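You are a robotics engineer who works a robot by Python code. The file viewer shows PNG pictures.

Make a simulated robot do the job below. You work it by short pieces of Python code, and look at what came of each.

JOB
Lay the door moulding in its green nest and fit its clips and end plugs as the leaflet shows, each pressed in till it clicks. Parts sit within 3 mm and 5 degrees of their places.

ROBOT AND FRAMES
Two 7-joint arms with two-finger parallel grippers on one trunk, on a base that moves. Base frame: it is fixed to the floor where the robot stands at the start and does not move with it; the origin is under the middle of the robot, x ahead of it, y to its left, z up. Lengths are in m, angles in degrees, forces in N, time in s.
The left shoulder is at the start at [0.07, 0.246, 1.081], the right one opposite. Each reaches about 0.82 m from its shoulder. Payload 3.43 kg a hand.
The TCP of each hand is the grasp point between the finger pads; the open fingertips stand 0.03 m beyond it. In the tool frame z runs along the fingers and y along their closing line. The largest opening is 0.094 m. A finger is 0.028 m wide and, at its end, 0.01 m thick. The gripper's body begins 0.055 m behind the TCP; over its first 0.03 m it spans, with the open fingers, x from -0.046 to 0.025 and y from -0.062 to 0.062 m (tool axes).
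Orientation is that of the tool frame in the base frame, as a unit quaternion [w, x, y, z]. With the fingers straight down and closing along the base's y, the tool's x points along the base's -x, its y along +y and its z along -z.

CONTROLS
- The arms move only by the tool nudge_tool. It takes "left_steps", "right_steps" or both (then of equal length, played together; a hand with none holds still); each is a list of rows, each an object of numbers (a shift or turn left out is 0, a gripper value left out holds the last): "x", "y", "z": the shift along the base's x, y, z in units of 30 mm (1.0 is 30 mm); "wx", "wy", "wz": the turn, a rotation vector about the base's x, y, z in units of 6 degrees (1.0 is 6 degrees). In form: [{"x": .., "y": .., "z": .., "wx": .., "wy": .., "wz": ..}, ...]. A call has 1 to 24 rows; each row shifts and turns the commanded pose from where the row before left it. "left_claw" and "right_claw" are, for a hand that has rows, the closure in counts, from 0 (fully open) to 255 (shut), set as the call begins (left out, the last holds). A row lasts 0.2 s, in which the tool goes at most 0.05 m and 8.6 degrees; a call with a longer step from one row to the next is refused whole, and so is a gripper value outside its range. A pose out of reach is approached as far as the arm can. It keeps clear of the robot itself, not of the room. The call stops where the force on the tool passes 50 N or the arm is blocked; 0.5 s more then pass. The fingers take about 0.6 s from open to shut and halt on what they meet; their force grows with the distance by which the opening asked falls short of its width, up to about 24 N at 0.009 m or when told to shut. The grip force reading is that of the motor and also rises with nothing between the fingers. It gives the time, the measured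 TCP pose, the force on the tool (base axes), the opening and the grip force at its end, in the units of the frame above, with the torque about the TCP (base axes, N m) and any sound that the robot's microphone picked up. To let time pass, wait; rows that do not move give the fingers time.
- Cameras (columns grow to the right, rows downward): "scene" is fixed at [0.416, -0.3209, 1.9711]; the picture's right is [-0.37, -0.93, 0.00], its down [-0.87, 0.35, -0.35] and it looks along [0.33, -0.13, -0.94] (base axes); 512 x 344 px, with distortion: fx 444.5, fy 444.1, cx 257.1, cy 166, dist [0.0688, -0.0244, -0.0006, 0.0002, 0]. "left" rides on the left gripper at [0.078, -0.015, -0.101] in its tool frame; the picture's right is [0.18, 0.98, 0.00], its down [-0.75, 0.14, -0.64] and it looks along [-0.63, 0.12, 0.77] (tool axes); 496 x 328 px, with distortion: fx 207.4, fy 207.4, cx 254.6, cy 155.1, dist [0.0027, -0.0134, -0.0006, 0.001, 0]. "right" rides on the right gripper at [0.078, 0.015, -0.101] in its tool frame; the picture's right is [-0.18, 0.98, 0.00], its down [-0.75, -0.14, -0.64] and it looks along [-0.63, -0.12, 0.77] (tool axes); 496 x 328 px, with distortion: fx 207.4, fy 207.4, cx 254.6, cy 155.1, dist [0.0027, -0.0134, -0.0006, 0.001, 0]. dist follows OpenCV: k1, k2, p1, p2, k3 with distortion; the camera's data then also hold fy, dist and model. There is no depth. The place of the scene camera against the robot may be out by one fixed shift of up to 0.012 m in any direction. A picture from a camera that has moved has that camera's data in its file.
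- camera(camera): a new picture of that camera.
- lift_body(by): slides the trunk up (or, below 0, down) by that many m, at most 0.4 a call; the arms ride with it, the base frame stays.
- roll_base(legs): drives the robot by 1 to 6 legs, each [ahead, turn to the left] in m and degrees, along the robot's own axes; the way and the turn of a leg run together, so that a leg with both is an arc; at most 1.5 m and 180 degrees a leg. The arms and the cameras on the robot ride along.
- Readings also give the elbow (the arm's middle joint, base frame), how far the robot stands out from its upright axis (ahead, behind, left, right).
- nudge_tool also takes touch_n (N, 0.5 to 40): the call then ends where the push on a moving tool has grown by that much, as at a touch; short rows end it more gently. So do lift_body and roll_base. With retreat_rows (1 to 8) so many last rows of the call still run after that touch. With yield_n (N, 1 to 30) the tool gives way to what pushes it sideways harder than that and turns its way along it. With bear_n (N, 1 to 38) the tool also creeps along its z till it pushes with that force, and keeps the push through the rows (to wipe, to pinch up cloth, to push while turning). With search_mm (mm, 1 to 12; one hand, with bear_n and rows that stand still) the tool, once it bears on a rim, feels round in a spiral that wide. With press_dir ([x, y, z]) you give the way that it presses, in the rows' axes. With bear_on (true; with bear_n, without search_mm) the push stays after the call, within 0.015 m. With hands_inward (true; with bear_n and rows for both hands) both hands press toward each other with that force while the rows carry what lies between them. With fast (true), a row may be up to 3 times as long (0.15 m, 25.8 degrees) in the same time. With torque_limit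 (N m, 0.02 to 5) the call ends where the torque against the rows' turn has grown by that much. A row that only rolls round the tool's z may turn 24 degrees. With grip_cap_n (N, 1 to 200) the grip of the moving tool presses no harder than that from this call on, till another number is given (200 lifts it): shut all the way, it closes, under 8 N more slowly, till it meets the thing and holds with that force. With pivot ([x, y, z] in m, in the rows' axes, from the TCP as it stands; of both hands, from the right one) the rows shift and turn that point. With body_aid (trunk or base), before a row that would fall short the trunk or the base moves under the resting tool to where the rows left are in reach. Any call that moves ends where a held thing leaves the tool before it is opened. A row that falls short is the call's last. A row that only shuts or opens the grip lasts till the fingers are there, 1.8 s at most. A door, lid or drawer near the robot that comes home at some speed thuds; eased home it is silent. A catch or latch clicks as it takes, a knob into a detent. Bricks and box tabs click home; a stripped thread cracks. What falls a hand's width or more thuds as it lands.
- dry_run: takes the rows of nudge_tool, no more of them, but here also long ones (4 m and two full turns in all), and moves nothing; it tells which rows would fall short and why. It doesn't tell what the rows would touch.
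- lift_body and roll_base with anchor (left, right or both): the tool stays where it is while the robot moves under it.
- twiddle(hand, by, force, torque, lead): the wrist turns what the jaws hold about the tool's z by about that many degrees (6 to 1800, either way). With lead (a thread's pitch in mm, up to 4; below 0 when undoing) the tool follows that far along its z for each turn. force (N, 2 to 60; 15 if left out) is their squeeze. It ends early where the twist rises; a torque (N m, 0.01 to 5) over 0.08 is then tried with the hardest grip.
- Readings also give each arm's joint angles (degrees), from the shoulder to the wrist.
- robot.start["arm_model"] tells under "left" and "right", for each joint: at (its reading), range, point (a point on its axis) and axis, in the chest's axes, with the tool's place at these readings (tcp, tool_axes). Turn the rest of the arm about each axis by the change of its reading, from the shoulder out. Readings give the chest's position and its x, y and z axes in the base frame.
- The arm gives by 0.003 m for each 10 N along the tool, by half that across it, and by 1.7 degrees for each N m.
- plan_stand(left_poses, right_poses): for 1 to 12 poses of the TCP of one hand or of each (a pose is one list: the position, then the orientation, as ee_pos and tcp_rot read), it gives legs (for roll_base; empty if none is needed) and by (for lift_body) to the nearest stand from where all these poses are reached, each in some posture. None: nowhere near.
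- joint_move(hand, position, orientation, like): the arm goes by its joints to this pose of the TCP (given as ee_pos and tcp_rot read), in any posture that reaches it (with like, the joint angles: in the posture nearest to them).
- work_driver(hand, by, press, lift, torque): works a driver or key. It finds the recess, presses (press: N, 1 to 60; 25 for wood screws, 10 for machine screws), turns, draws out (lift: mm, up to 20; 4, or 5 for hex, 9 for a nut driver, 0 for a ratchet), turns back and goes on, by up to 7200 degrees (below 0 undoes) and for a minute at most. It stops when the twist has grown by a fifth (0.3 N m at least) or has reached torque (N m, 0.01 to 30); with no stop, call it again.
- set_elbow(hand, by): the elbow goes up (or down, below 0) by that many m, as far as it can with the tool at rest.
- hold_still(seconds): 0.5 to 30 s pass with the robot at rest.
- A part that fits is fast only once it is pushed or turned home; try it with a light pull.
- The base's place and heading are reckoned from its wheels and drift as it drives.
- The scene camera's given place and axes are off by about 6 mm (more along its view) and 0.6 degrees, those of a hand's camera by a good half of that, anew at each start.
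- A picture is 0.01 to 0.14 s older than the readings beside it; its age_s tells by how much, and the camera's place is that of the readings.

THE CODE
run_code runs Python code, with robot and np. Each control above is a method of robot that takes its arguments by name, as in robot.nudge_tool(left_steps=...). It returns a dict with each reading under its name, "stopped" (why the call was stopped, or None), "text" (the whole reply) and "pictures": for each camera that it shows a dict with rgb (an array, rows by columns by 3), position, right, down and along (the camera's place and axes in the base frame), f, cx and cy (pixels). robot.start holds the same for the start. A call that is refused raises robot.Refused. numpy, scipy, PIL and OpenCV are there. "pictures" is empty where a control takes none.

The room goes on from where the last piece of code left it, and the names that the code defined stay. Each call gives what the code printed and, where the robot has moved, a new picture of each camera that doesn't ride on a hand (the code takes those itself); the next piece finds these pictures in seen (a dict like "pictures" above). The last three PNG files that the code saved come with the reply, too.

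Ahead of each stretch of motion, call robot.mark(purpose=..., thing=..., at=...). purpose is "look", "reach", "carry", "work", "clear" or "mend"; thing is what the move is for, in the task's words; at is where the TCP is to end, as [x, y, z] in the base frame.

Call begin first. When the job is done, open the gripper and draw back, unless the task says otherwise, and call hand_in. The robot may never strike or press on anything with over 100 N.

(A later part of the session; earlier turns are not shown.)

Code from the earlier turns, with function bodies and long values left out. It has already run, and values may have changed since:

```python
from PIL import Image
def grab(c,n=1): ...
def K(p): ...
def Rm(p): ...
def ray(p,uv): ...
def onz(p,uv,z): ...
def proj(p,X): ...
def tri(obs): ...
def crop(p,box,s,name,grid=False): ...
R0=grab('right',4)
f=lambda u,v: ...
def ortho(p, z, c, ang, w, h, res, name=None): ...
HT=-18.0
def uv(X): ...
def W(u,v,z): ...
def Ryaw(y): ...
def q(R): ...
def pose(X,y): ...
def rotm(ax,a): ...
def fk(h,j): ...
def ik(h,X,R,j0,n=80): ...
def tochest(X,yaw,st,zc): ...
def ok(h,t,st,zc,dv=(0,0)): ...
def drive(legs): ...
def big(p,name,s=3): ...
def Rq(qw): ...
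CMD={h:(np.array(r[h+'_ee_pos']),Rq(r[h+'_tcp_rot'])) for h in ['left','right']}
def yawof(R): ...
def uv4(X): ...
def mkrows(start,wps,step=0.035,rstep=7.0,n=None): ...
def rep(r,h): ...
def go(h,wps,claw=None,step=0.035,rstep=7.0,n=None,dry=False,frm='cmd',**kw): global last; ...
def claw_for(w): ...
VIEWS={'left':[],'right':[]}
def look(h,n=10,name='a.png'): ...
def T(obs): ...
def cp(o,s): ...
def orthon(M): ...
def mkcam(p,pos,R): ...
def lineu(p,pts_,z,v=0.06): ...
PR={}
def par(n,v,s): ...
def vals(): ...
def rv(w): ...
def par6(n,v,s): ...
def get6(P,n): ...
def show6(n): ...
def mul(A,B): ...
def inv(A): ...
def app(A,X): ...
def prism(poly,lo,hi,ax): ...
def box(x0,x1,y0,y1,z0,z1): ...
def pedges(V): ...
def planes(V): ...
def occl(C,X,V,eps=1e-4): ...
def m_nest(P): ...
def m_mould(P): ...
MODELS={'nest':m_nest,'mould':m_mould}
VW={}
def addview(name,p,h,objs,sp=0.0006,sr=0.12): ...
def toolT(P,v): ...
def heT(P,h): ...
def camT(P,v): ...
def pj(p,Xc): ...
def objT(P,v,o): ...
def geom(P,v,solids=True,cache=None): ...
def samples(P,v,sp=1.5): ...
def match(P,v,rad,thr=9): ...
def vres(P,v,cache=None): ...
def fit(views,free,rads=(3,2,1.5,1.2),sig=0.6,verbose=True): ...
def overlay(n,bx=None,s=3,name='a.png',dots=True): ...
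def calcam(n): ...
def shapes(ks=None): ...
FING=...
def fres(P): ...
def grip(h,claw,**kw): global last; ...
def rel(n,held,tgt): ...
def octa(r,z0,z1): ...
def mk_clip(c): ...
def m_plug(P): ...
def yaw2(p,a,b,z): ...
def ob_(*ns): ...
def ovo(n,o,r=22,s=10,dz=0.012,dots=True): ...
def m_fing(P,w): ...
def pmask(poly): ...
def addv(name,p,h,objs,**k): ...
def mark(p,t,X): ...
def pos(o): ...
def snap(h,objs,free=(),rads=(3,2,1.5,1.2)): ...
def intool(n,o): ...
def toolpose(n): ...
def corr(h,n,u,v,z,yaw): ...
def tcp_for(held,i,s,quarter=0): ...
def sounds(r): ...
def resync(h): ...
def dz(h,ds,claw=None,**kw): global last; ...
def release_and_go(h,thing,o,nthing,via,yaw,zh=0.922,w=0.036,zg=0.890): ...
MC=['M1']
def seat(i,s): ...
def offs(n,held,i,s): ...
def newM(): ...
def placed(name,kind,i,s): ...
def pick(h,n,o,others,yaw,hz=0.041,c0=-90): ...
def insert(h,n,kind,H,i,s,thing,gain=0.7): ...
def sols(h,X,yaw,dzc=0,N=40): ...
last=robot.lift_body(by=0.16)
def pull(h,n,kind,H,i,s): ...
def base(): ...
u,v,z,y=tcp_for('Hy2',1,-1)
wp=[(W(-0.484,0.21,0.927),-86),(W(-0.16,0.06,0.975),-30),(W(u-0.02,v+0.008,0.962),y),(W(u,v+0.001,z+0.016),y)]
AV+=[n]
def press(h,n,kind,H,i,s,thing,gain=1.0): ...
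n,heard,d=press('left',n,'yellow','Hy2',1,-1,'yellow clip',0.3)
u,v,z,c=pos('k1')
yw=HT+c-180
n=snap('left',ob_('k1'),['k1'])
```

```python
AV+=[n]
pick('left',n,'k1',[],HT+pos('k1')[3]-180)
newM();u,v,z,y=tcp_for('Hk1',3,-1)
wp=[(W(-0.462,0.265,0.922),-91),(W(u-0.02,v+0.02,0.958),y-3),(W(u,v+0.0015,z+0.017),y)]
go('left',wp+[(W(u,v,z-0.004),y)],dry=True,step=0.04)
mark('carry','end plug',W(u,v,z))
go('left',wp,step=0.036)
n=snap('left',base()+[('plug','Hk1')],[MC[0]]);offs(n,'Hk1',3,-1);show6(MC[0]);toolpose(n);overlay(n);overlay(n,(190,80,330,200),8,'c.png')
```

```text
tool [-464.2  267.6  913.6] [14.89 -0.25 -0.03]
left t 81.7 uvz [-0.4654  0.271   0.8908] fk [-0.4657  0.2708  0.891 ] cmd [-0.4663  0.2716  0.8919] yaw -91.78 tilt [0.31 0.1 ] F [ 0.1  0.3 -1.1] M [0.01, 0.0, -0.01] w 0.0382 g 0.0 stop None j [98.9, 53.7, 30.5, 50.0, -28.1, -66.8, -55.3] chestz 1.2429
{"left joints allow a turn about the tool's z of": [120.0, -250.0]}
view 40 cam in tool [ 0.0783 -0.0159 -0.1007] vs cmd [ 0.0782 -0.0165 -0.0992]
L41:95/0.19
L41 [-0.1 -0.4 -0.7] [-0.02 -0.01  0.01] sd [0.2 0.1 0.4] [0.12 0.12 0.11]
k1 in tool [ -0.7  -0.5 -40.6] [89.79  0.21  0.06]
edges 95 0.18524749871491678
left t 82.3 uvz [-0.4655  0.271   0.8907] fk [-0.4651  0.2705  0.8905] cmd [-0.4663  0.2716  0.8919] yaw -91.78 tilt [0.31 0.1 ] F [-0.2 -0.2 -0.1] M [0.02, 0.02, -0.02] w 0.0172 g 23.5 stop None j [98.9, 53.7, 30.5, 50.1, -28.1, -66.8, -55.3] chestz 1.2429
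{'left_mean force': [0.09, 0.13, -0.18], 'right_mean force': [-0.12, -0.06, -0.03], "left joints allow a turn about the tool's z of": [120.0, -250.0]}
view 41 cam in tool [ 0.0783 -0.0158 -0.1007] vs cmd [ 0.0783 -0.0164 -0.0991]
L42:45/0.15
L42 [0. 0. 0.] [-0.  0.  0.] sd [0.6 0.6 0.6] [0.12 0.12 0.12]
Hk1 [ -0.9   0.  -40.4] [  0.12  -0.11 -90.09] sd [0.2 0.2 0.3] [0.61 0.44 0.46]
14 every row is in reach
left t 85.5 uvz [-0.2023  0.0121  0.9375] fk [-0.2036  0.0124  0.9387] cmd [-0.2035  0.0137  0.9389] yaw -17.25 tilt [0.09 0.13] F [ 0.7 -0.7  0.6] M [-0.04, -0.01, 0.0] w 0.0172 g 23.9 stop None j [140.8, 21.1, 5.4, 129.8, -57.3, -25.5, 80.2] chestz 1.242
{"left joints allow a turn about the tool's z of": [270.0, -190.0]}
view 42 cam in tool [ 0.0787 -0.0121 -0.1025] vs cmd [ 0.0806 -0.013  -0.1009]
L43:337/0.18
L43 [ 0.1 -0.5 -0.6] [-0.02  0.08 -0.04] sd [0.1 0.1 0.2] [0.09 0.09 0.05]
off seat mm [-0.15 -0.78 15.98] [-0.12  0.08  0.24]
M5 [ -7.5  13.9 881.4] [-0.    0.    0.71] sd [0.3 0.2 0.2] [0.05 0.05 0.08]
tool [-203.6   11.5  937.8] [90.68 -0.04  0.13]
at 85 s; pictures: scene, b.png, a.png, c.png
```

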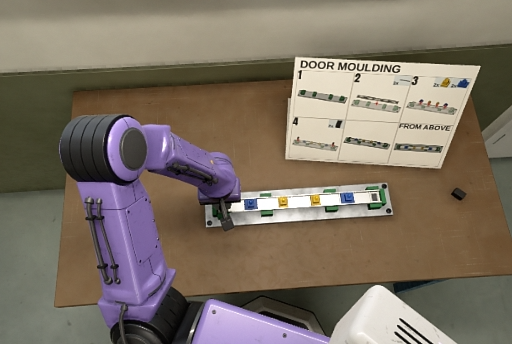

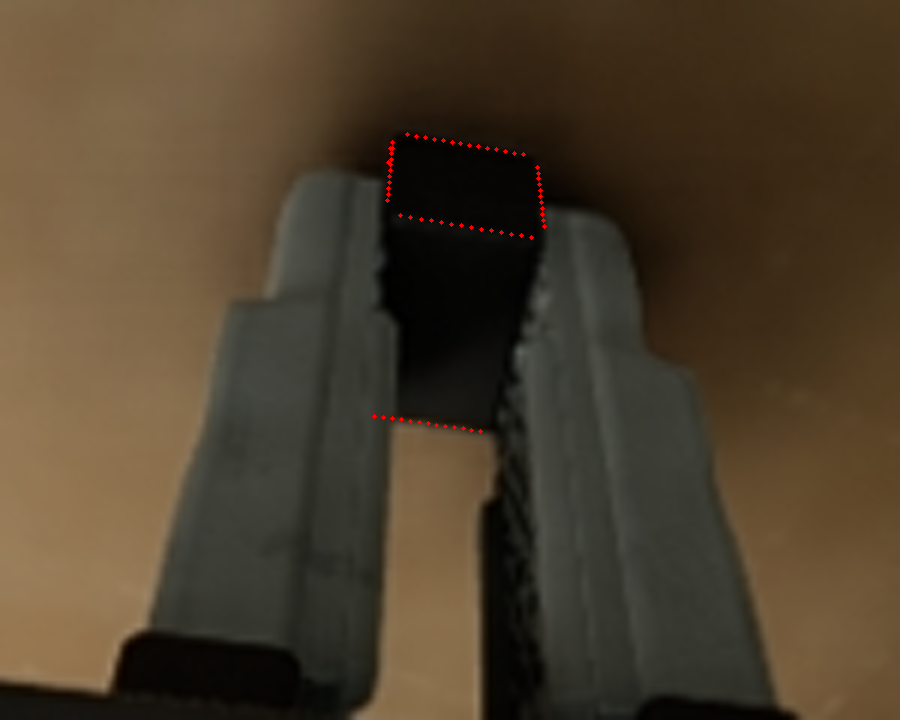

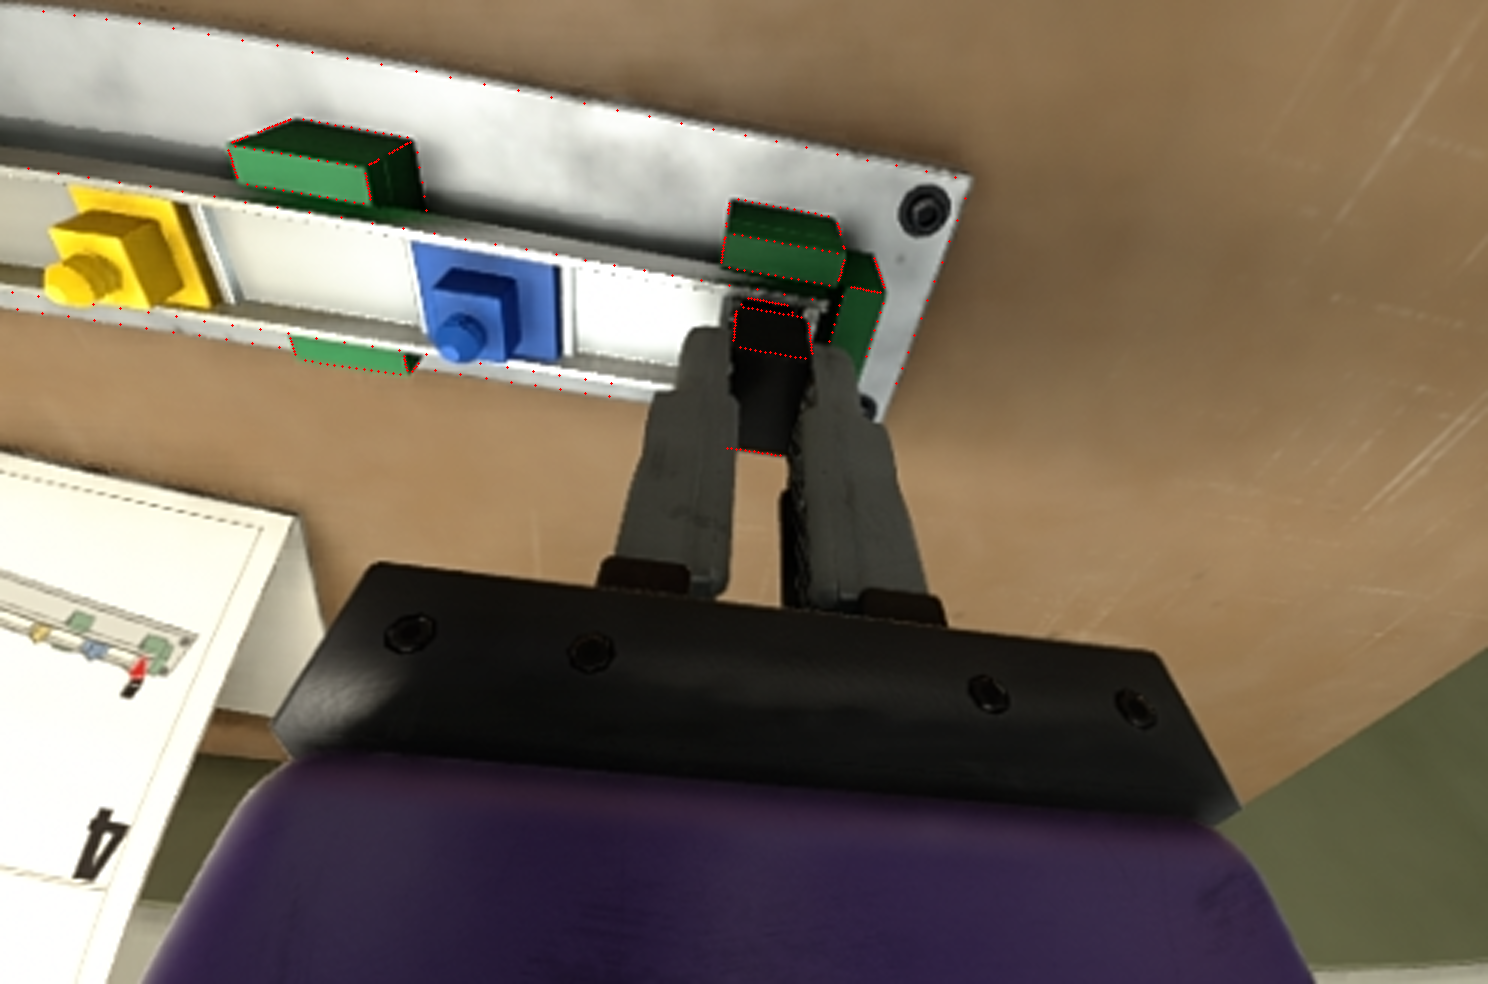

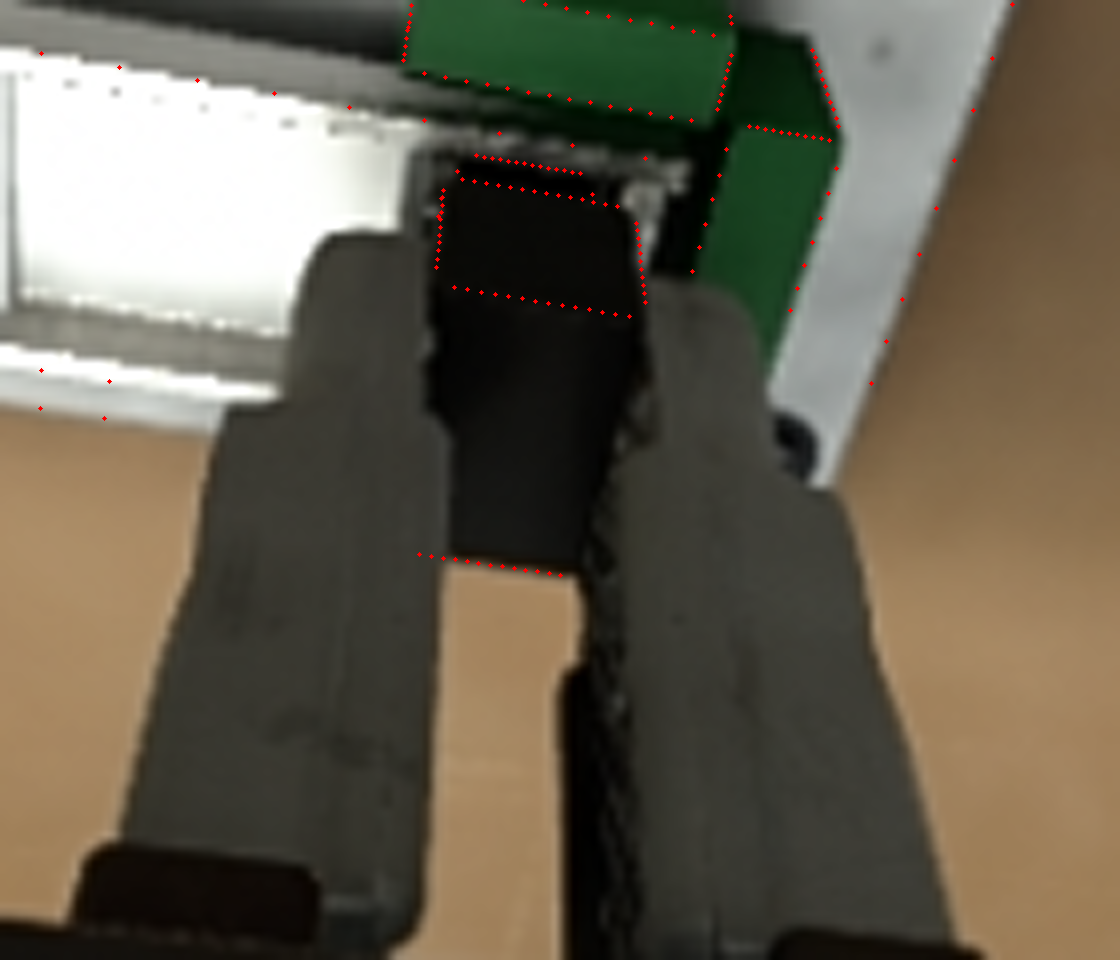

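```python
def m_asm(P):
    S,E=m_mould(P)
    for k,x in ASM:
        s,e=MODELS[k](P);t=np.array([np.sign(x)*P['p%d'%abs(x)],0,0.0008]);S=S+[a+t for a in s];E=E+[a+t for a in e]
    return S,E
ASM=[('blue',2),('blue',-2),('yellow',1),('yellow',-1)];MODELS['asm']=m_asm
def base(): return [('nest','N'),('asm',MC[0])]
VW[n]['objs']=base()+[('plug','Hk1')];fit([n],[n,MC[0]],rads=(1.5,1.2));show6(MC[0]);d=offs(n,'Hk1',3,-1)
assert np.abs(d[:2]).max()<1.3
def pull(h,n,kind,H,i,s):
    up=0.004+0.0009+0.002
    dz(h,[up/2,up/2,0,0])
    par6('Mt',[PR[MC[0]+'.'+k][0] for k in 'xyzabc'],[0.0005,0.0005,0.002,0.3,0.5,0.1])
    n=snap(h,[('nest','N'),('asm','Mt'),(kind,H)],['Mt']);offs(n,H,i,s);rel(n,H,'Mt');overlay(n,(100,50,400,200),5,'b.png',False);return n
n,heard,d=press('left',n,'plug','Hk1',3,-1,'end plug',0.6)
if heard and not last['stopped']: n=pull('left',n,'plug','Hk1',3,-1)
```

```text
L43:572/0.19
M5 [ -7.6  13.9 881.5] [-0.   -0.    0.68] sd [0.1 0.1 0.2] [0.05 0.05 0.06]
off seat mm [-0.08 -0.91 15.96] [-0.08  0.11  0.25]
tool [-203.5   11.5  937.9] [90.69 -0.01  0.13]
tool [-203.5   11.5  937.9] [90.69 -0.01  0.13]
tool [-203.5   11.5  937.9] [90.69 -0.01  0.13]
left t 87.6 uvz [-0.2025  0.0131  0.9233] fk [-0.2042  0.0127  0.9232] cmd [-0.2034  0.0143  0.9189] yaw -17.36 tilt [-0.09  0.57] F [-0.6  0.  13.8] M [0.02, -0.1, 0.03] w 0.0172 g 23.3 stop None j [137.5, 18.6, 4.9, 128.3, -59.5, -21.8, 81.2] chestz 1.2415
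{"left joints allow a turn about the tool's z of": [270.0, -200.0], 'heard': 'snap'}
>> heard: snap
view 43 cam in tool [ 0.079  -0.0138 -0.1013] vs cmd [ 0.0813 -0.0145 -0.1049]
L44:545/0.20
L44 [ 0.1 -0.4 -0.1] [ 0.03  0.04 -0.05] sd [0.1 0.1 0.1] [0.08 0.06 0.04]
off seat mm [ 0.13 -0.16  1.1 ] [-0.13  0.16  0.62]
left t 88.8 uvz [-0.2033  0.0121  0.9236] fk [-0.2034  0.0122  0.9228] cmd [-0.2034  0.0143  0.9258] yaw -17.36 tilt [-0.02  0.11] F [ 0.3 -1.9 -2.6] M [0.08, 0.02, -0.02] w 0.0172 g 24.5 stop None j [137.8, 19.1, 5.1, 128.4, -58.7, -22.5, 80.6] chestz 1.2402
{'left_mean force': [-2.39, 0.56, -2.44], 'right_mean force': [0.2, 0.03, -0.09], "left joints allow a turn about the tool's z of": [270.0, -200.0]}
view 44 cam in tool [ 0.0772 -0.0146 -0.1007] vs cmd [ 0.0797 -0.0144 -0.0983]
L45:545/0.19
L45 [0.1 0.  0.5] [-0.02  0.07 -0.06] sd [0.1 0.1 0.2] [0.09 0.08 0.04]
off seat mm [ 0.14 -0.12  1.8 ] [-0.15  0.12  0.15]
rel mm [-195.78   -0.47    1.14] yaw,pitch,roll [-0.1   0.01  0.42]
at 89 s; pictures: scene, c.png, a.png, b.png
```

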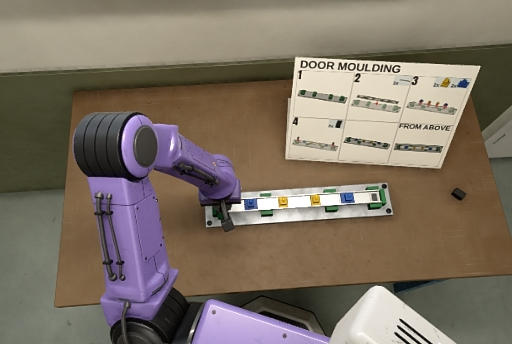

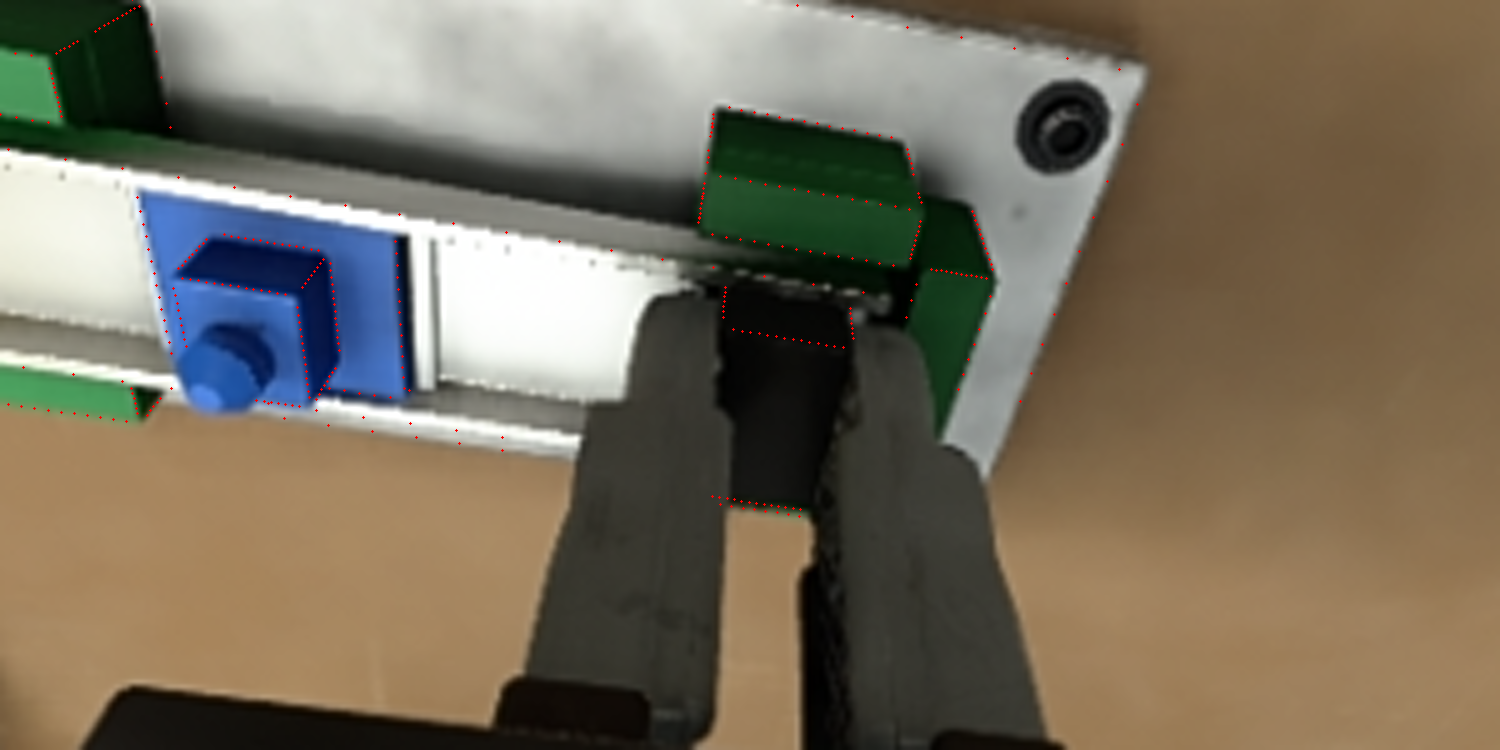

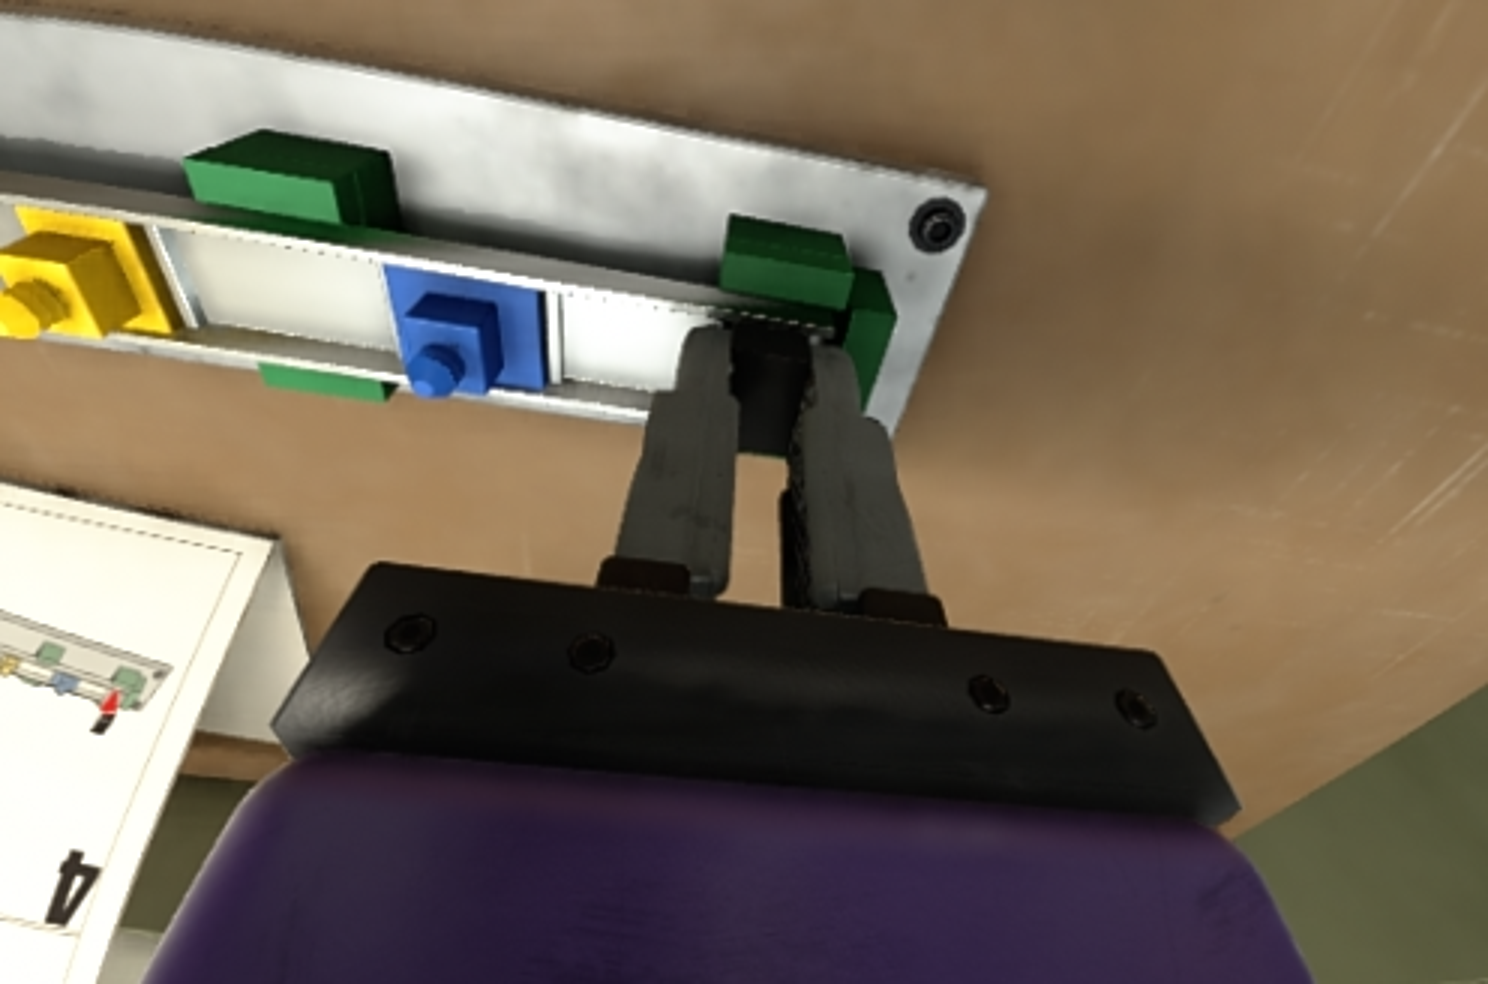

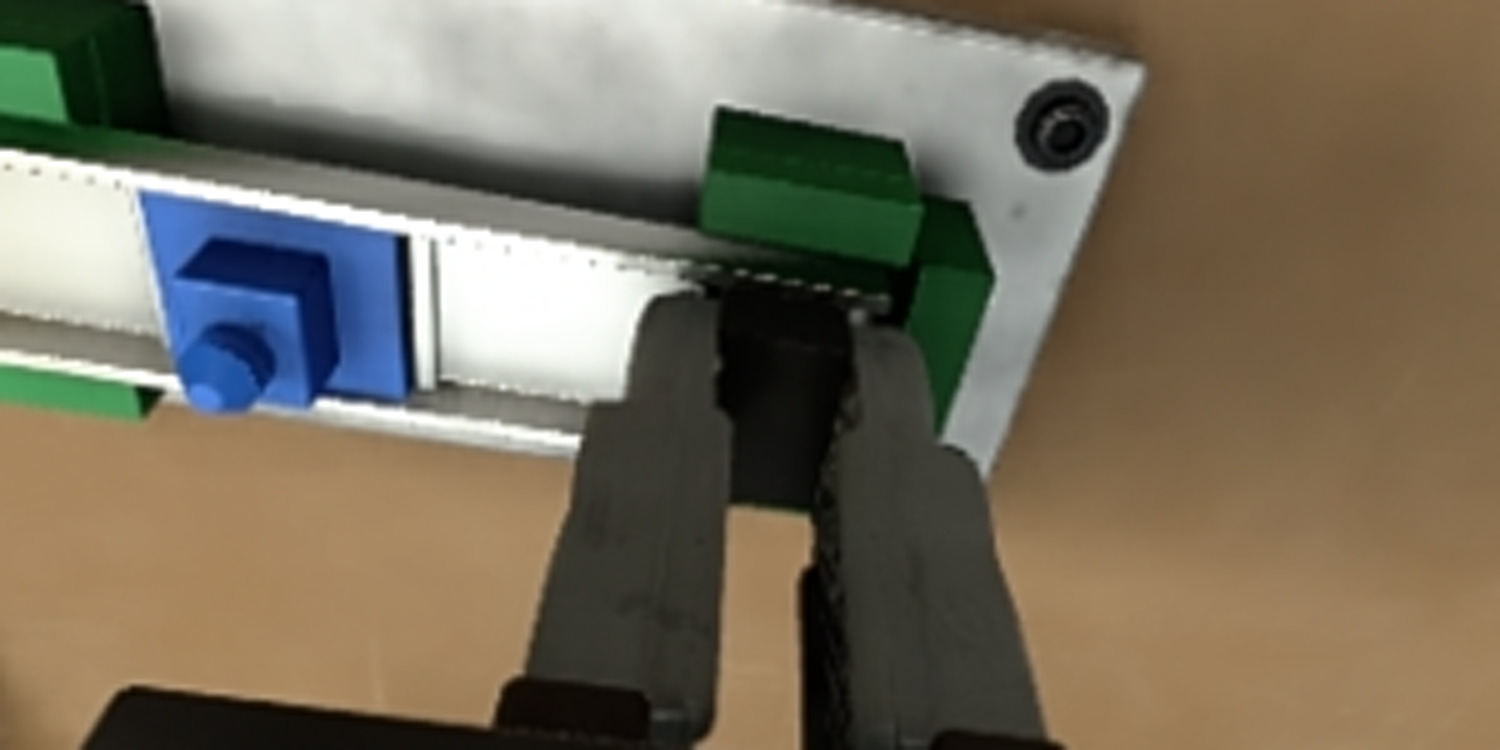

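```python
ASM.append(('plug',-3))
CS=calcam('S0');print(uv4(onz(CS,f(1323,505),0.852)),uv4(onz(CS,f(857,477),0.852)),uv4(onz(CS,f(1441,199),1.11)))
n=snap('right',[('nest','N')]+ob_('k2'));RA=n;VW[n]['objs']=[('nest','N'),('asm','Mt')]+ob_('k2');overlay(n)
crop(VIEWS['right'][0],(150,70,360,170),8,'b.png')
crop(R0,(150,70,360,170),8,'c.png')
u,v,z,c=pos('k2');print(u,v,c)
us,vs,_=seat(3,1)[0]
go('right',[(W(u+0.003,v-0.03,0.97),HT+c-5),(W(u,v,0.92),HT+c),(W(u,v,0.89),HT+c)],dry=True)
go('right',[(W(u,v,0.89),HT+c),(W(u-0.005,v,0.925),HT+c),(W(us+0.025,vs,0.958),-15),(W(us,vs,0.938),-17.2),(W(us,vs,0.918),-17.2)],dry=True,step=0.05,rstep=8)
```

```text
[0.38859523 0.09630795 0.852     ] [-0.02926983  0.14704218  0.852     ] [0.40547543 0.24777642 1.11      ]
view 1 cam in tool [ 0.0777  0.0136 -0.1003] vs cmd [ 0.0788  0.0147 -0.1007]
R46:225/0.20
R46 [-0.4  0.2  0.3] [0.07 0.15 0.03] sd [0.5 0.5 0.5] [0.07 0.06 0.07]
0.4158366143822619 0.019556654498890106 46.58045200537489
14 every row is in reach
18 every row is in reach
at 89 s; pictures: scene, a.png, b.png, c.png
```

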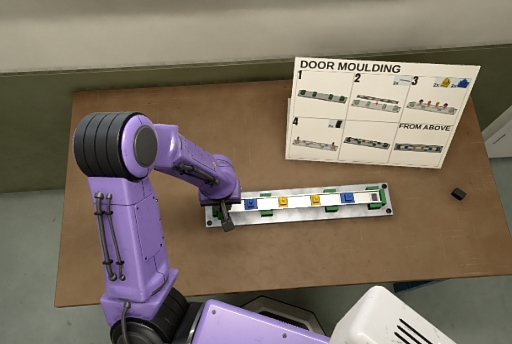

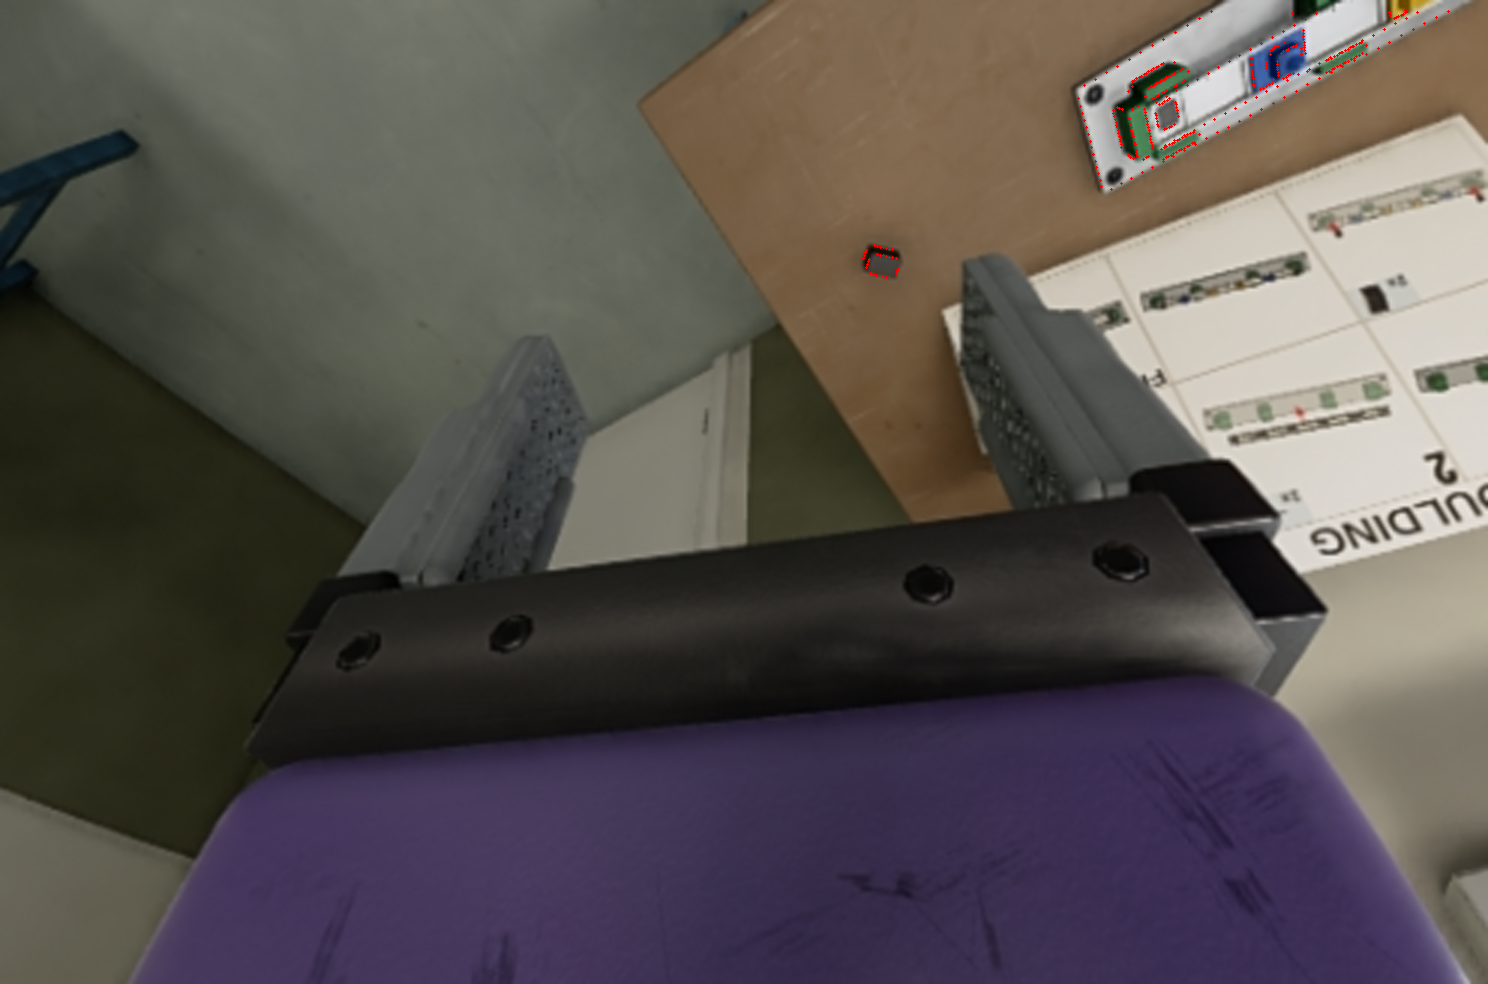

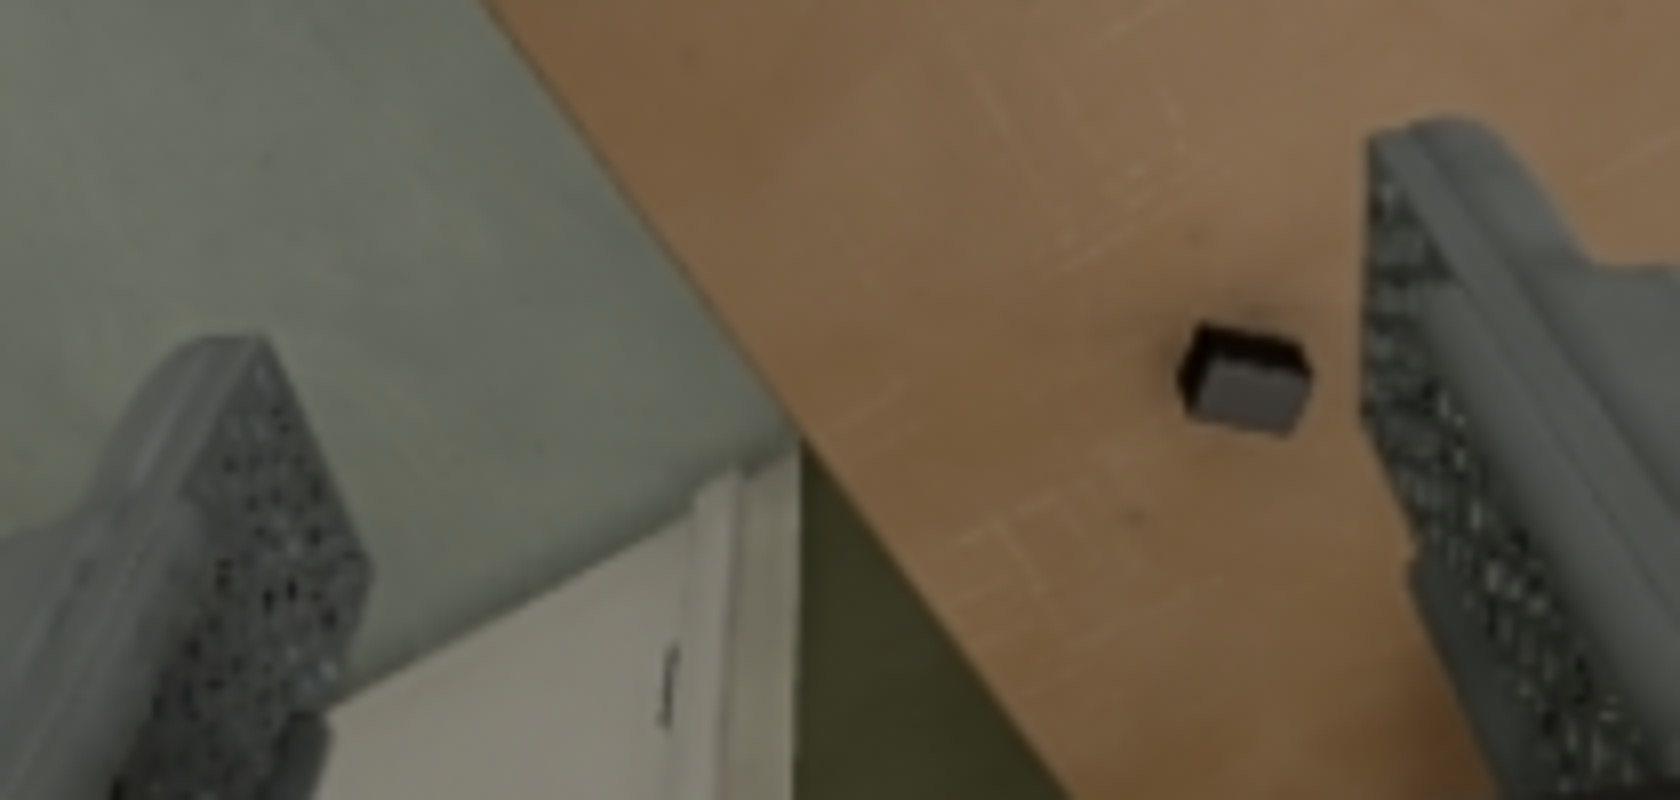

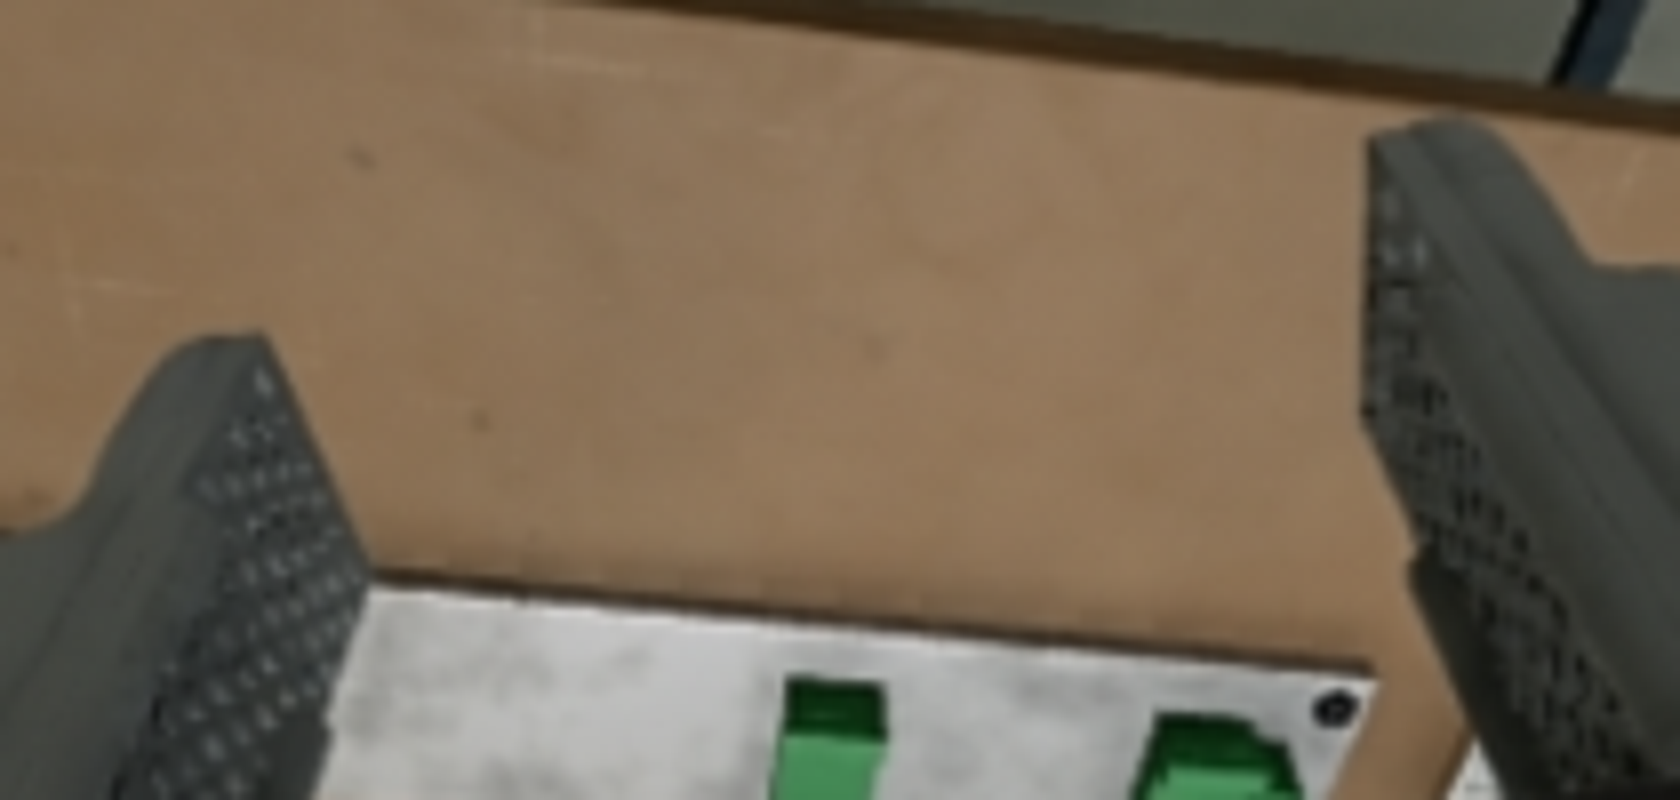

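```python
g3=cp((150,70),8)
FING['right']=[(g3(262,331),1,-.0941),(g3(1368,135),1,.0941),(g3(375,570),-1,-.0941),(g3(1358,415),-1,.0941)]
fit(['R1',RA],['R1',RA,'he_right'],rads=(2,1.5,1.2));show6('he_right');print(fres(vals()).round(1));show6('R1');show6(RA)
X=uv4(CMD['left'][0]);mark('clear','end plug',W(X[0]-0.01,X[1]+0.01,1.03))
dz('left',[-0.001],claw=claw_for(0.04))
CMD['right']=(np.array(last['right_ee_pos']),Rq(last['right_tcp_rot']))
u,v,z,c=pos('k2');mark('reach','end plug',W(u,v,0.89))
rr,er=mkrows(CMD['right'],[(W(u+0.003,v-0.03,0.97),HT+c-5),(W(u,v,0.92),HT+c)],0.036)
rl,el=mkrows(CMD['left'],[(W(X[0],X[1],0.96),CMD['left'][1]),(W(X[0]-0.01,X[1]+0.01,1.03),CMD['left'][1])],n=6);rl+=[{}]*(len(rr)-len(rl))
print(robot.dry_run(left_steps=rl,right_steps=rr)['text'])
last=robot.nudge_tool(left_steps=rl,right_steps=rr,right_claw=claw_for(0.04));CMD['left']=el;CMD['right']=er;rep(last,'left');rep(last,'right')
n=snap('right',ob_('k2'));PR['k2.z'][1:]=[0.8494,0.0004]
RV=['R1',RA,n];fit(RV+['L1','S0'],RV+['he_right','k2'],rads=(2,1.5,1.2));show6('he_right');show6('k2');intool(n,'k2');toolpose(n);overlay(n)
```

```text
R1:228/0.18 R46:290/0.22
he_right [-5.  -0.5 -1. ] [-0.27  0.04 -0.18] sd [0.5 0.4 0.5] [0.11 0.12 0.1 ]
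[-0.5  0.5  0.2  0.  -0.2  0.9 -0.5  0.8  0.6  0.7  0.1  0.4  0.2 -0.6
  0.5  0.2 -0.7  0.4 -1.1  0.2  0.8  0.1]
R1 [-0.2  0.  -0.2] [-0.06  0.   -0.  ] sd [0.5 0.5 0.5] [0.1  0.09 0.09]
R46 [-0.4  0.2 -0.1] [0.04 0.05 0.02] sd [0.5 0.5 0.5] [0.1  0.09 0.09]
left t 89.4 uvz [-0.2027  0.0147  0.9241] fk [-0.2039  0.014   0.9228] cmd [-0.2034  0.0143  0.9248] yaw -17.36 tilt [-0.02  0.11] F [-0.3  0.  -0.9] M [0.0, 0.0, 0.0] w 0.04 g 0.1 stop None j [137.7, 19.3, 5.1, 128.1, -58.5, -22.8, 80.4] chestz 1.2403
{"left joints allow a turn about the tool's z of": [270.0, -200.0]}
every row is in reach
left t 92.8 uvz [-0.2127  0.0225  1.0286] fk [-0.2132  0.0221  1.0277] cmd [-0.2134  0.0243  1.03  ] yaw -17.36 tilt [-0.02  0.11] F [-0.6  0.1  0.1] M [0.0, 0.05, 0.0] w 0.04 g 0.0 stop None j [159.1, 31.6, 5.5, 132.3, -41.7, -46.7, 73.2] chestz 1.2405
{"left joints allow a turn about the tool's z of": [270.0, -170.0], "right joints allow a turn about the tool's z of": [260.0, -140.0]}
right t 92.8 uvz [0.415  0.019  0.9187] fk [0.4144 0.0179 0.918 ] cmd [0.4158 0.0196 0.92  ] yaw 28.60 tilt [-0.06  0.1 ] F [ 0.3 -0.1  0.3] M [0.02, -0.01, 0.0] w 0.0398 g 0.1 stop None j [113.8, 6.1, -5.2, 70.1, 16.8, -50.8, -64.0] chestz 1.2405
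{"left joints allow a turn about the tool's z of": [270.0, -170.0], "right joints allow a turn about the tool's z of": [260.0, -140.0]}
view 2 cam in tool [ 0.079   0.0144 -0.1013] vs cmd [ 0.079   0.0155 -0.0998]
R47:84/0.29
R47 [-0.1 -0.9 -0.2] [-0.03  0.04  0.01] sd [0.2 0.2 0.5] [0.12 0.12 0.12]
R1:227/0.19 R46:290/0.21 R47:84/0.22 L1:193/0.08 S0:770/0.18
he_right [-4.8 -0.5 -0.9] [-0.28 -0.02 -0.2 ] sd [0.5 0.4 0.4] [0.11 0.12 0.1 ]
k2 [415.8  19.7 849.4] [ 0.   -0.01 46.16] sd [0.2 0.2 0.3] [0.05 0.05 0.5 ]
k2 in tool [  0.6  -2.  -69. ] [-90.53   0.06  -0.02]
tool [414.9  17.8 918.4] [136.69   0.05   0.03]
at 93 s; pictures: scene, a.png
```

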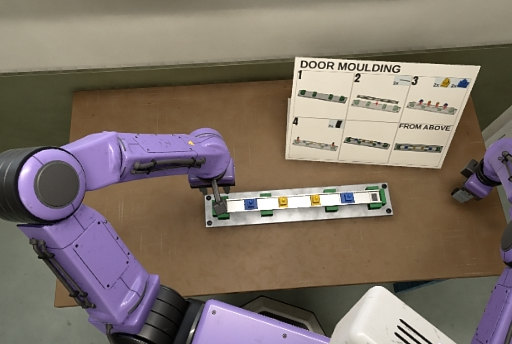

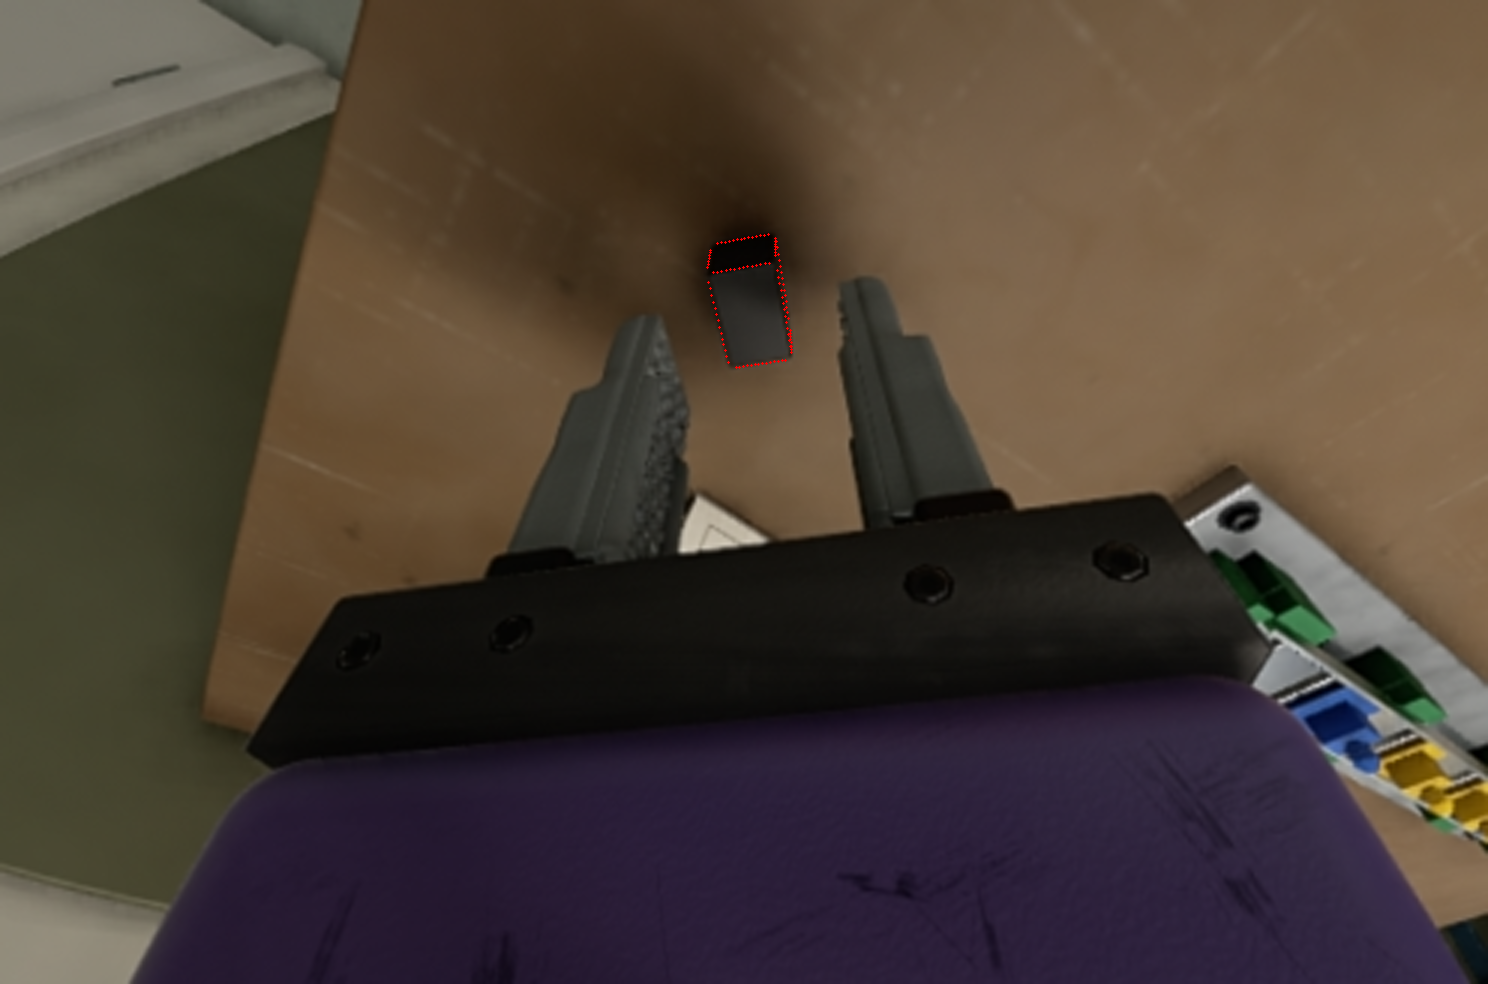

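```python
pick('right',n,'k2',[],HT+pos('k2')[3],hz=0.0412)
newM();nl=snap('left',base(),[MC[0]]);show6(MC[0])
u,v,z,y=tcp_for('Hk2',3,1)
wp=[(W(0.411,0.0195,0.925),27),(W(u+0.025,v+0.001,0.958),y+2),(W(u+0.0005,v+0.0018,z+0.017),y)]
go('right',wp+[(W(u,v,z-0.004),y)],dry=True)
mark('carry','end plug',W(u,v,z))
go('right',wp,step=0.034)
n=snap('right',base()+[('plug','Hk2')]);fit([n,nl],[n,nl,MC[0],'Hk2'],rads=(1.5,1.2));offs(n,'Hk2',3,1);show6(MC[0]);show6('Hk2');toolpose(n);overlay(n);overlay(n,(190,65,330,185),8,'c.png')
```

```text
tool [414.9  17.8 918.4] [136.69   0.05   0.03]
right t 93.7 uvz [0.4162 0.0207 0.8918] fk [0.416  0.0201 0.8908] cmd [0.4167 0.0215 0.8922] yaw 28.13 tilt [-0.1  -0.06] F [ 0.1 -0.7 -0.3] M [0.01, 0.03, 0.0] w 0.0398 g 0.2 stop None j [109.1, 6.4, -4.7, 66.4, 16.6, -49.6, -63.8] chestz 1.2405
{"right joints allow a turn about the tool's z of": [250.0, -140.0]}
view 3 cam in tool [ 0.0796  0.0139 -0.1005] vs cmd [ 0.0798  0.0145 -0.1001]
R48:87/0.33
R48 [-0.4 -0.8 -0.3] [-0.01  0.05 -0.01] sd [0.2 0.2 0.4] [0.12 0.12 0.12]
k2 in tool [  0.4   0.4 -41.6] [-89.95   0.07  -0.06]
edges 87 0.3271733402901318
right t 94.2 uvz [0.4162 0.0207 0.8918] fk [0.416  0.0201 0.8907] cmd [0.4167 0.0215 0.8922] yaw 28.13 tilt [-0.1  -0.06] F [-0.   0.4  0. ] M [0.01, -0.02, -0.02] w 0.0167 g 24.1 stop None j [109.1, 6.4, -4.7, 66.4, 16.6, -49.6, -63.8] chestz 1.2405
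{'left_mean force': [0.5, -0.21, 0.1], 'right_mean force': [0.09, -0.24, 0.32], "right joints allow a turn about the tool's z of": [250.0, -140.0]}
view 4 cam in tool [ 0.0795  0.0139 -0.1005] vs cmd [ 0.0797  0.0146 -0.1001]
R49:35/0.16
R49 [-0. -0. -0.] [-0. -0. -0.] sd [0.6 0.6 0.6] [0.12 0.12 0.12]
Hk2 [  0.2   0.1 -41.7] [ -0.01   0.49 -90.05] sd [0.2 0.2 0.4] [0.67 0.44 0.46]
view 45 cam in tool [ 0.0765 -0.014  -0.1005] vs cmd [ 0.0786 -0.0144 -0.0988]
L50:707/0.19
L50 [ 0.3 -0.2  0.8] [-0.02 -0.06 -0.07] sd [0.2 0.2 0.3] [0.09 0.06 0.03]
M6 [ -7.5  14.  881.4] [-0.    0.01  0.68] sd [0.1 0.1 0.2] [0.05 0.05 0.05]
10 every row is in reach
right t 96.6 uvz [0.1875 0.018  0.9392] fk [0.187  0.0184 0.94  ] cmd [0.189 0.018 0.94 ] yaw -17.25 tilt [-0.11 -0.02] F [ 0.9 -0.3 -0.2] M [0.0, 0.0, -0.02] w 0.0167 g 24.1 stop None j [128.2, -16.4, 8.2, 92.0, 16.7, -40.2, 1.9] chestz 1.2406
{"right joints allow a turn about the tool's z of": [10.0, -230.0]}
view 5 cam in tool [ 0.0782  0.0132 -0.1016] vs cmd [ 0.0781  0.0144 -0.1008]
R51:556/0.20
R51 [-0.8 -1.2 -0.8] [ 0.01  0.01 -0.11] sd [0.1 0.1 0.2] [0.08 0.07 0.04]
R51:554/0.19 L50:706/0.19
off seat mm [-1.4   0.62 15.81] [-0.15  0.02 -0.21]
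M6 [ -7.7  14.1 881.6] [-0.01  0.    0.71] sd [0.1 0.1 0.1] [0.05 0.05 0.03]
Hk2 [  0.2   0.2 -41.8] [ -0.05   0.14 -90.07] sd [0.2 0.2 0.4] [0.67 0.51 0.47]
tool [187.   17.  939.2] [90.63  0.07 -0.09]
at 97 s; pictures: scene, b.png, a.png, c.png
```

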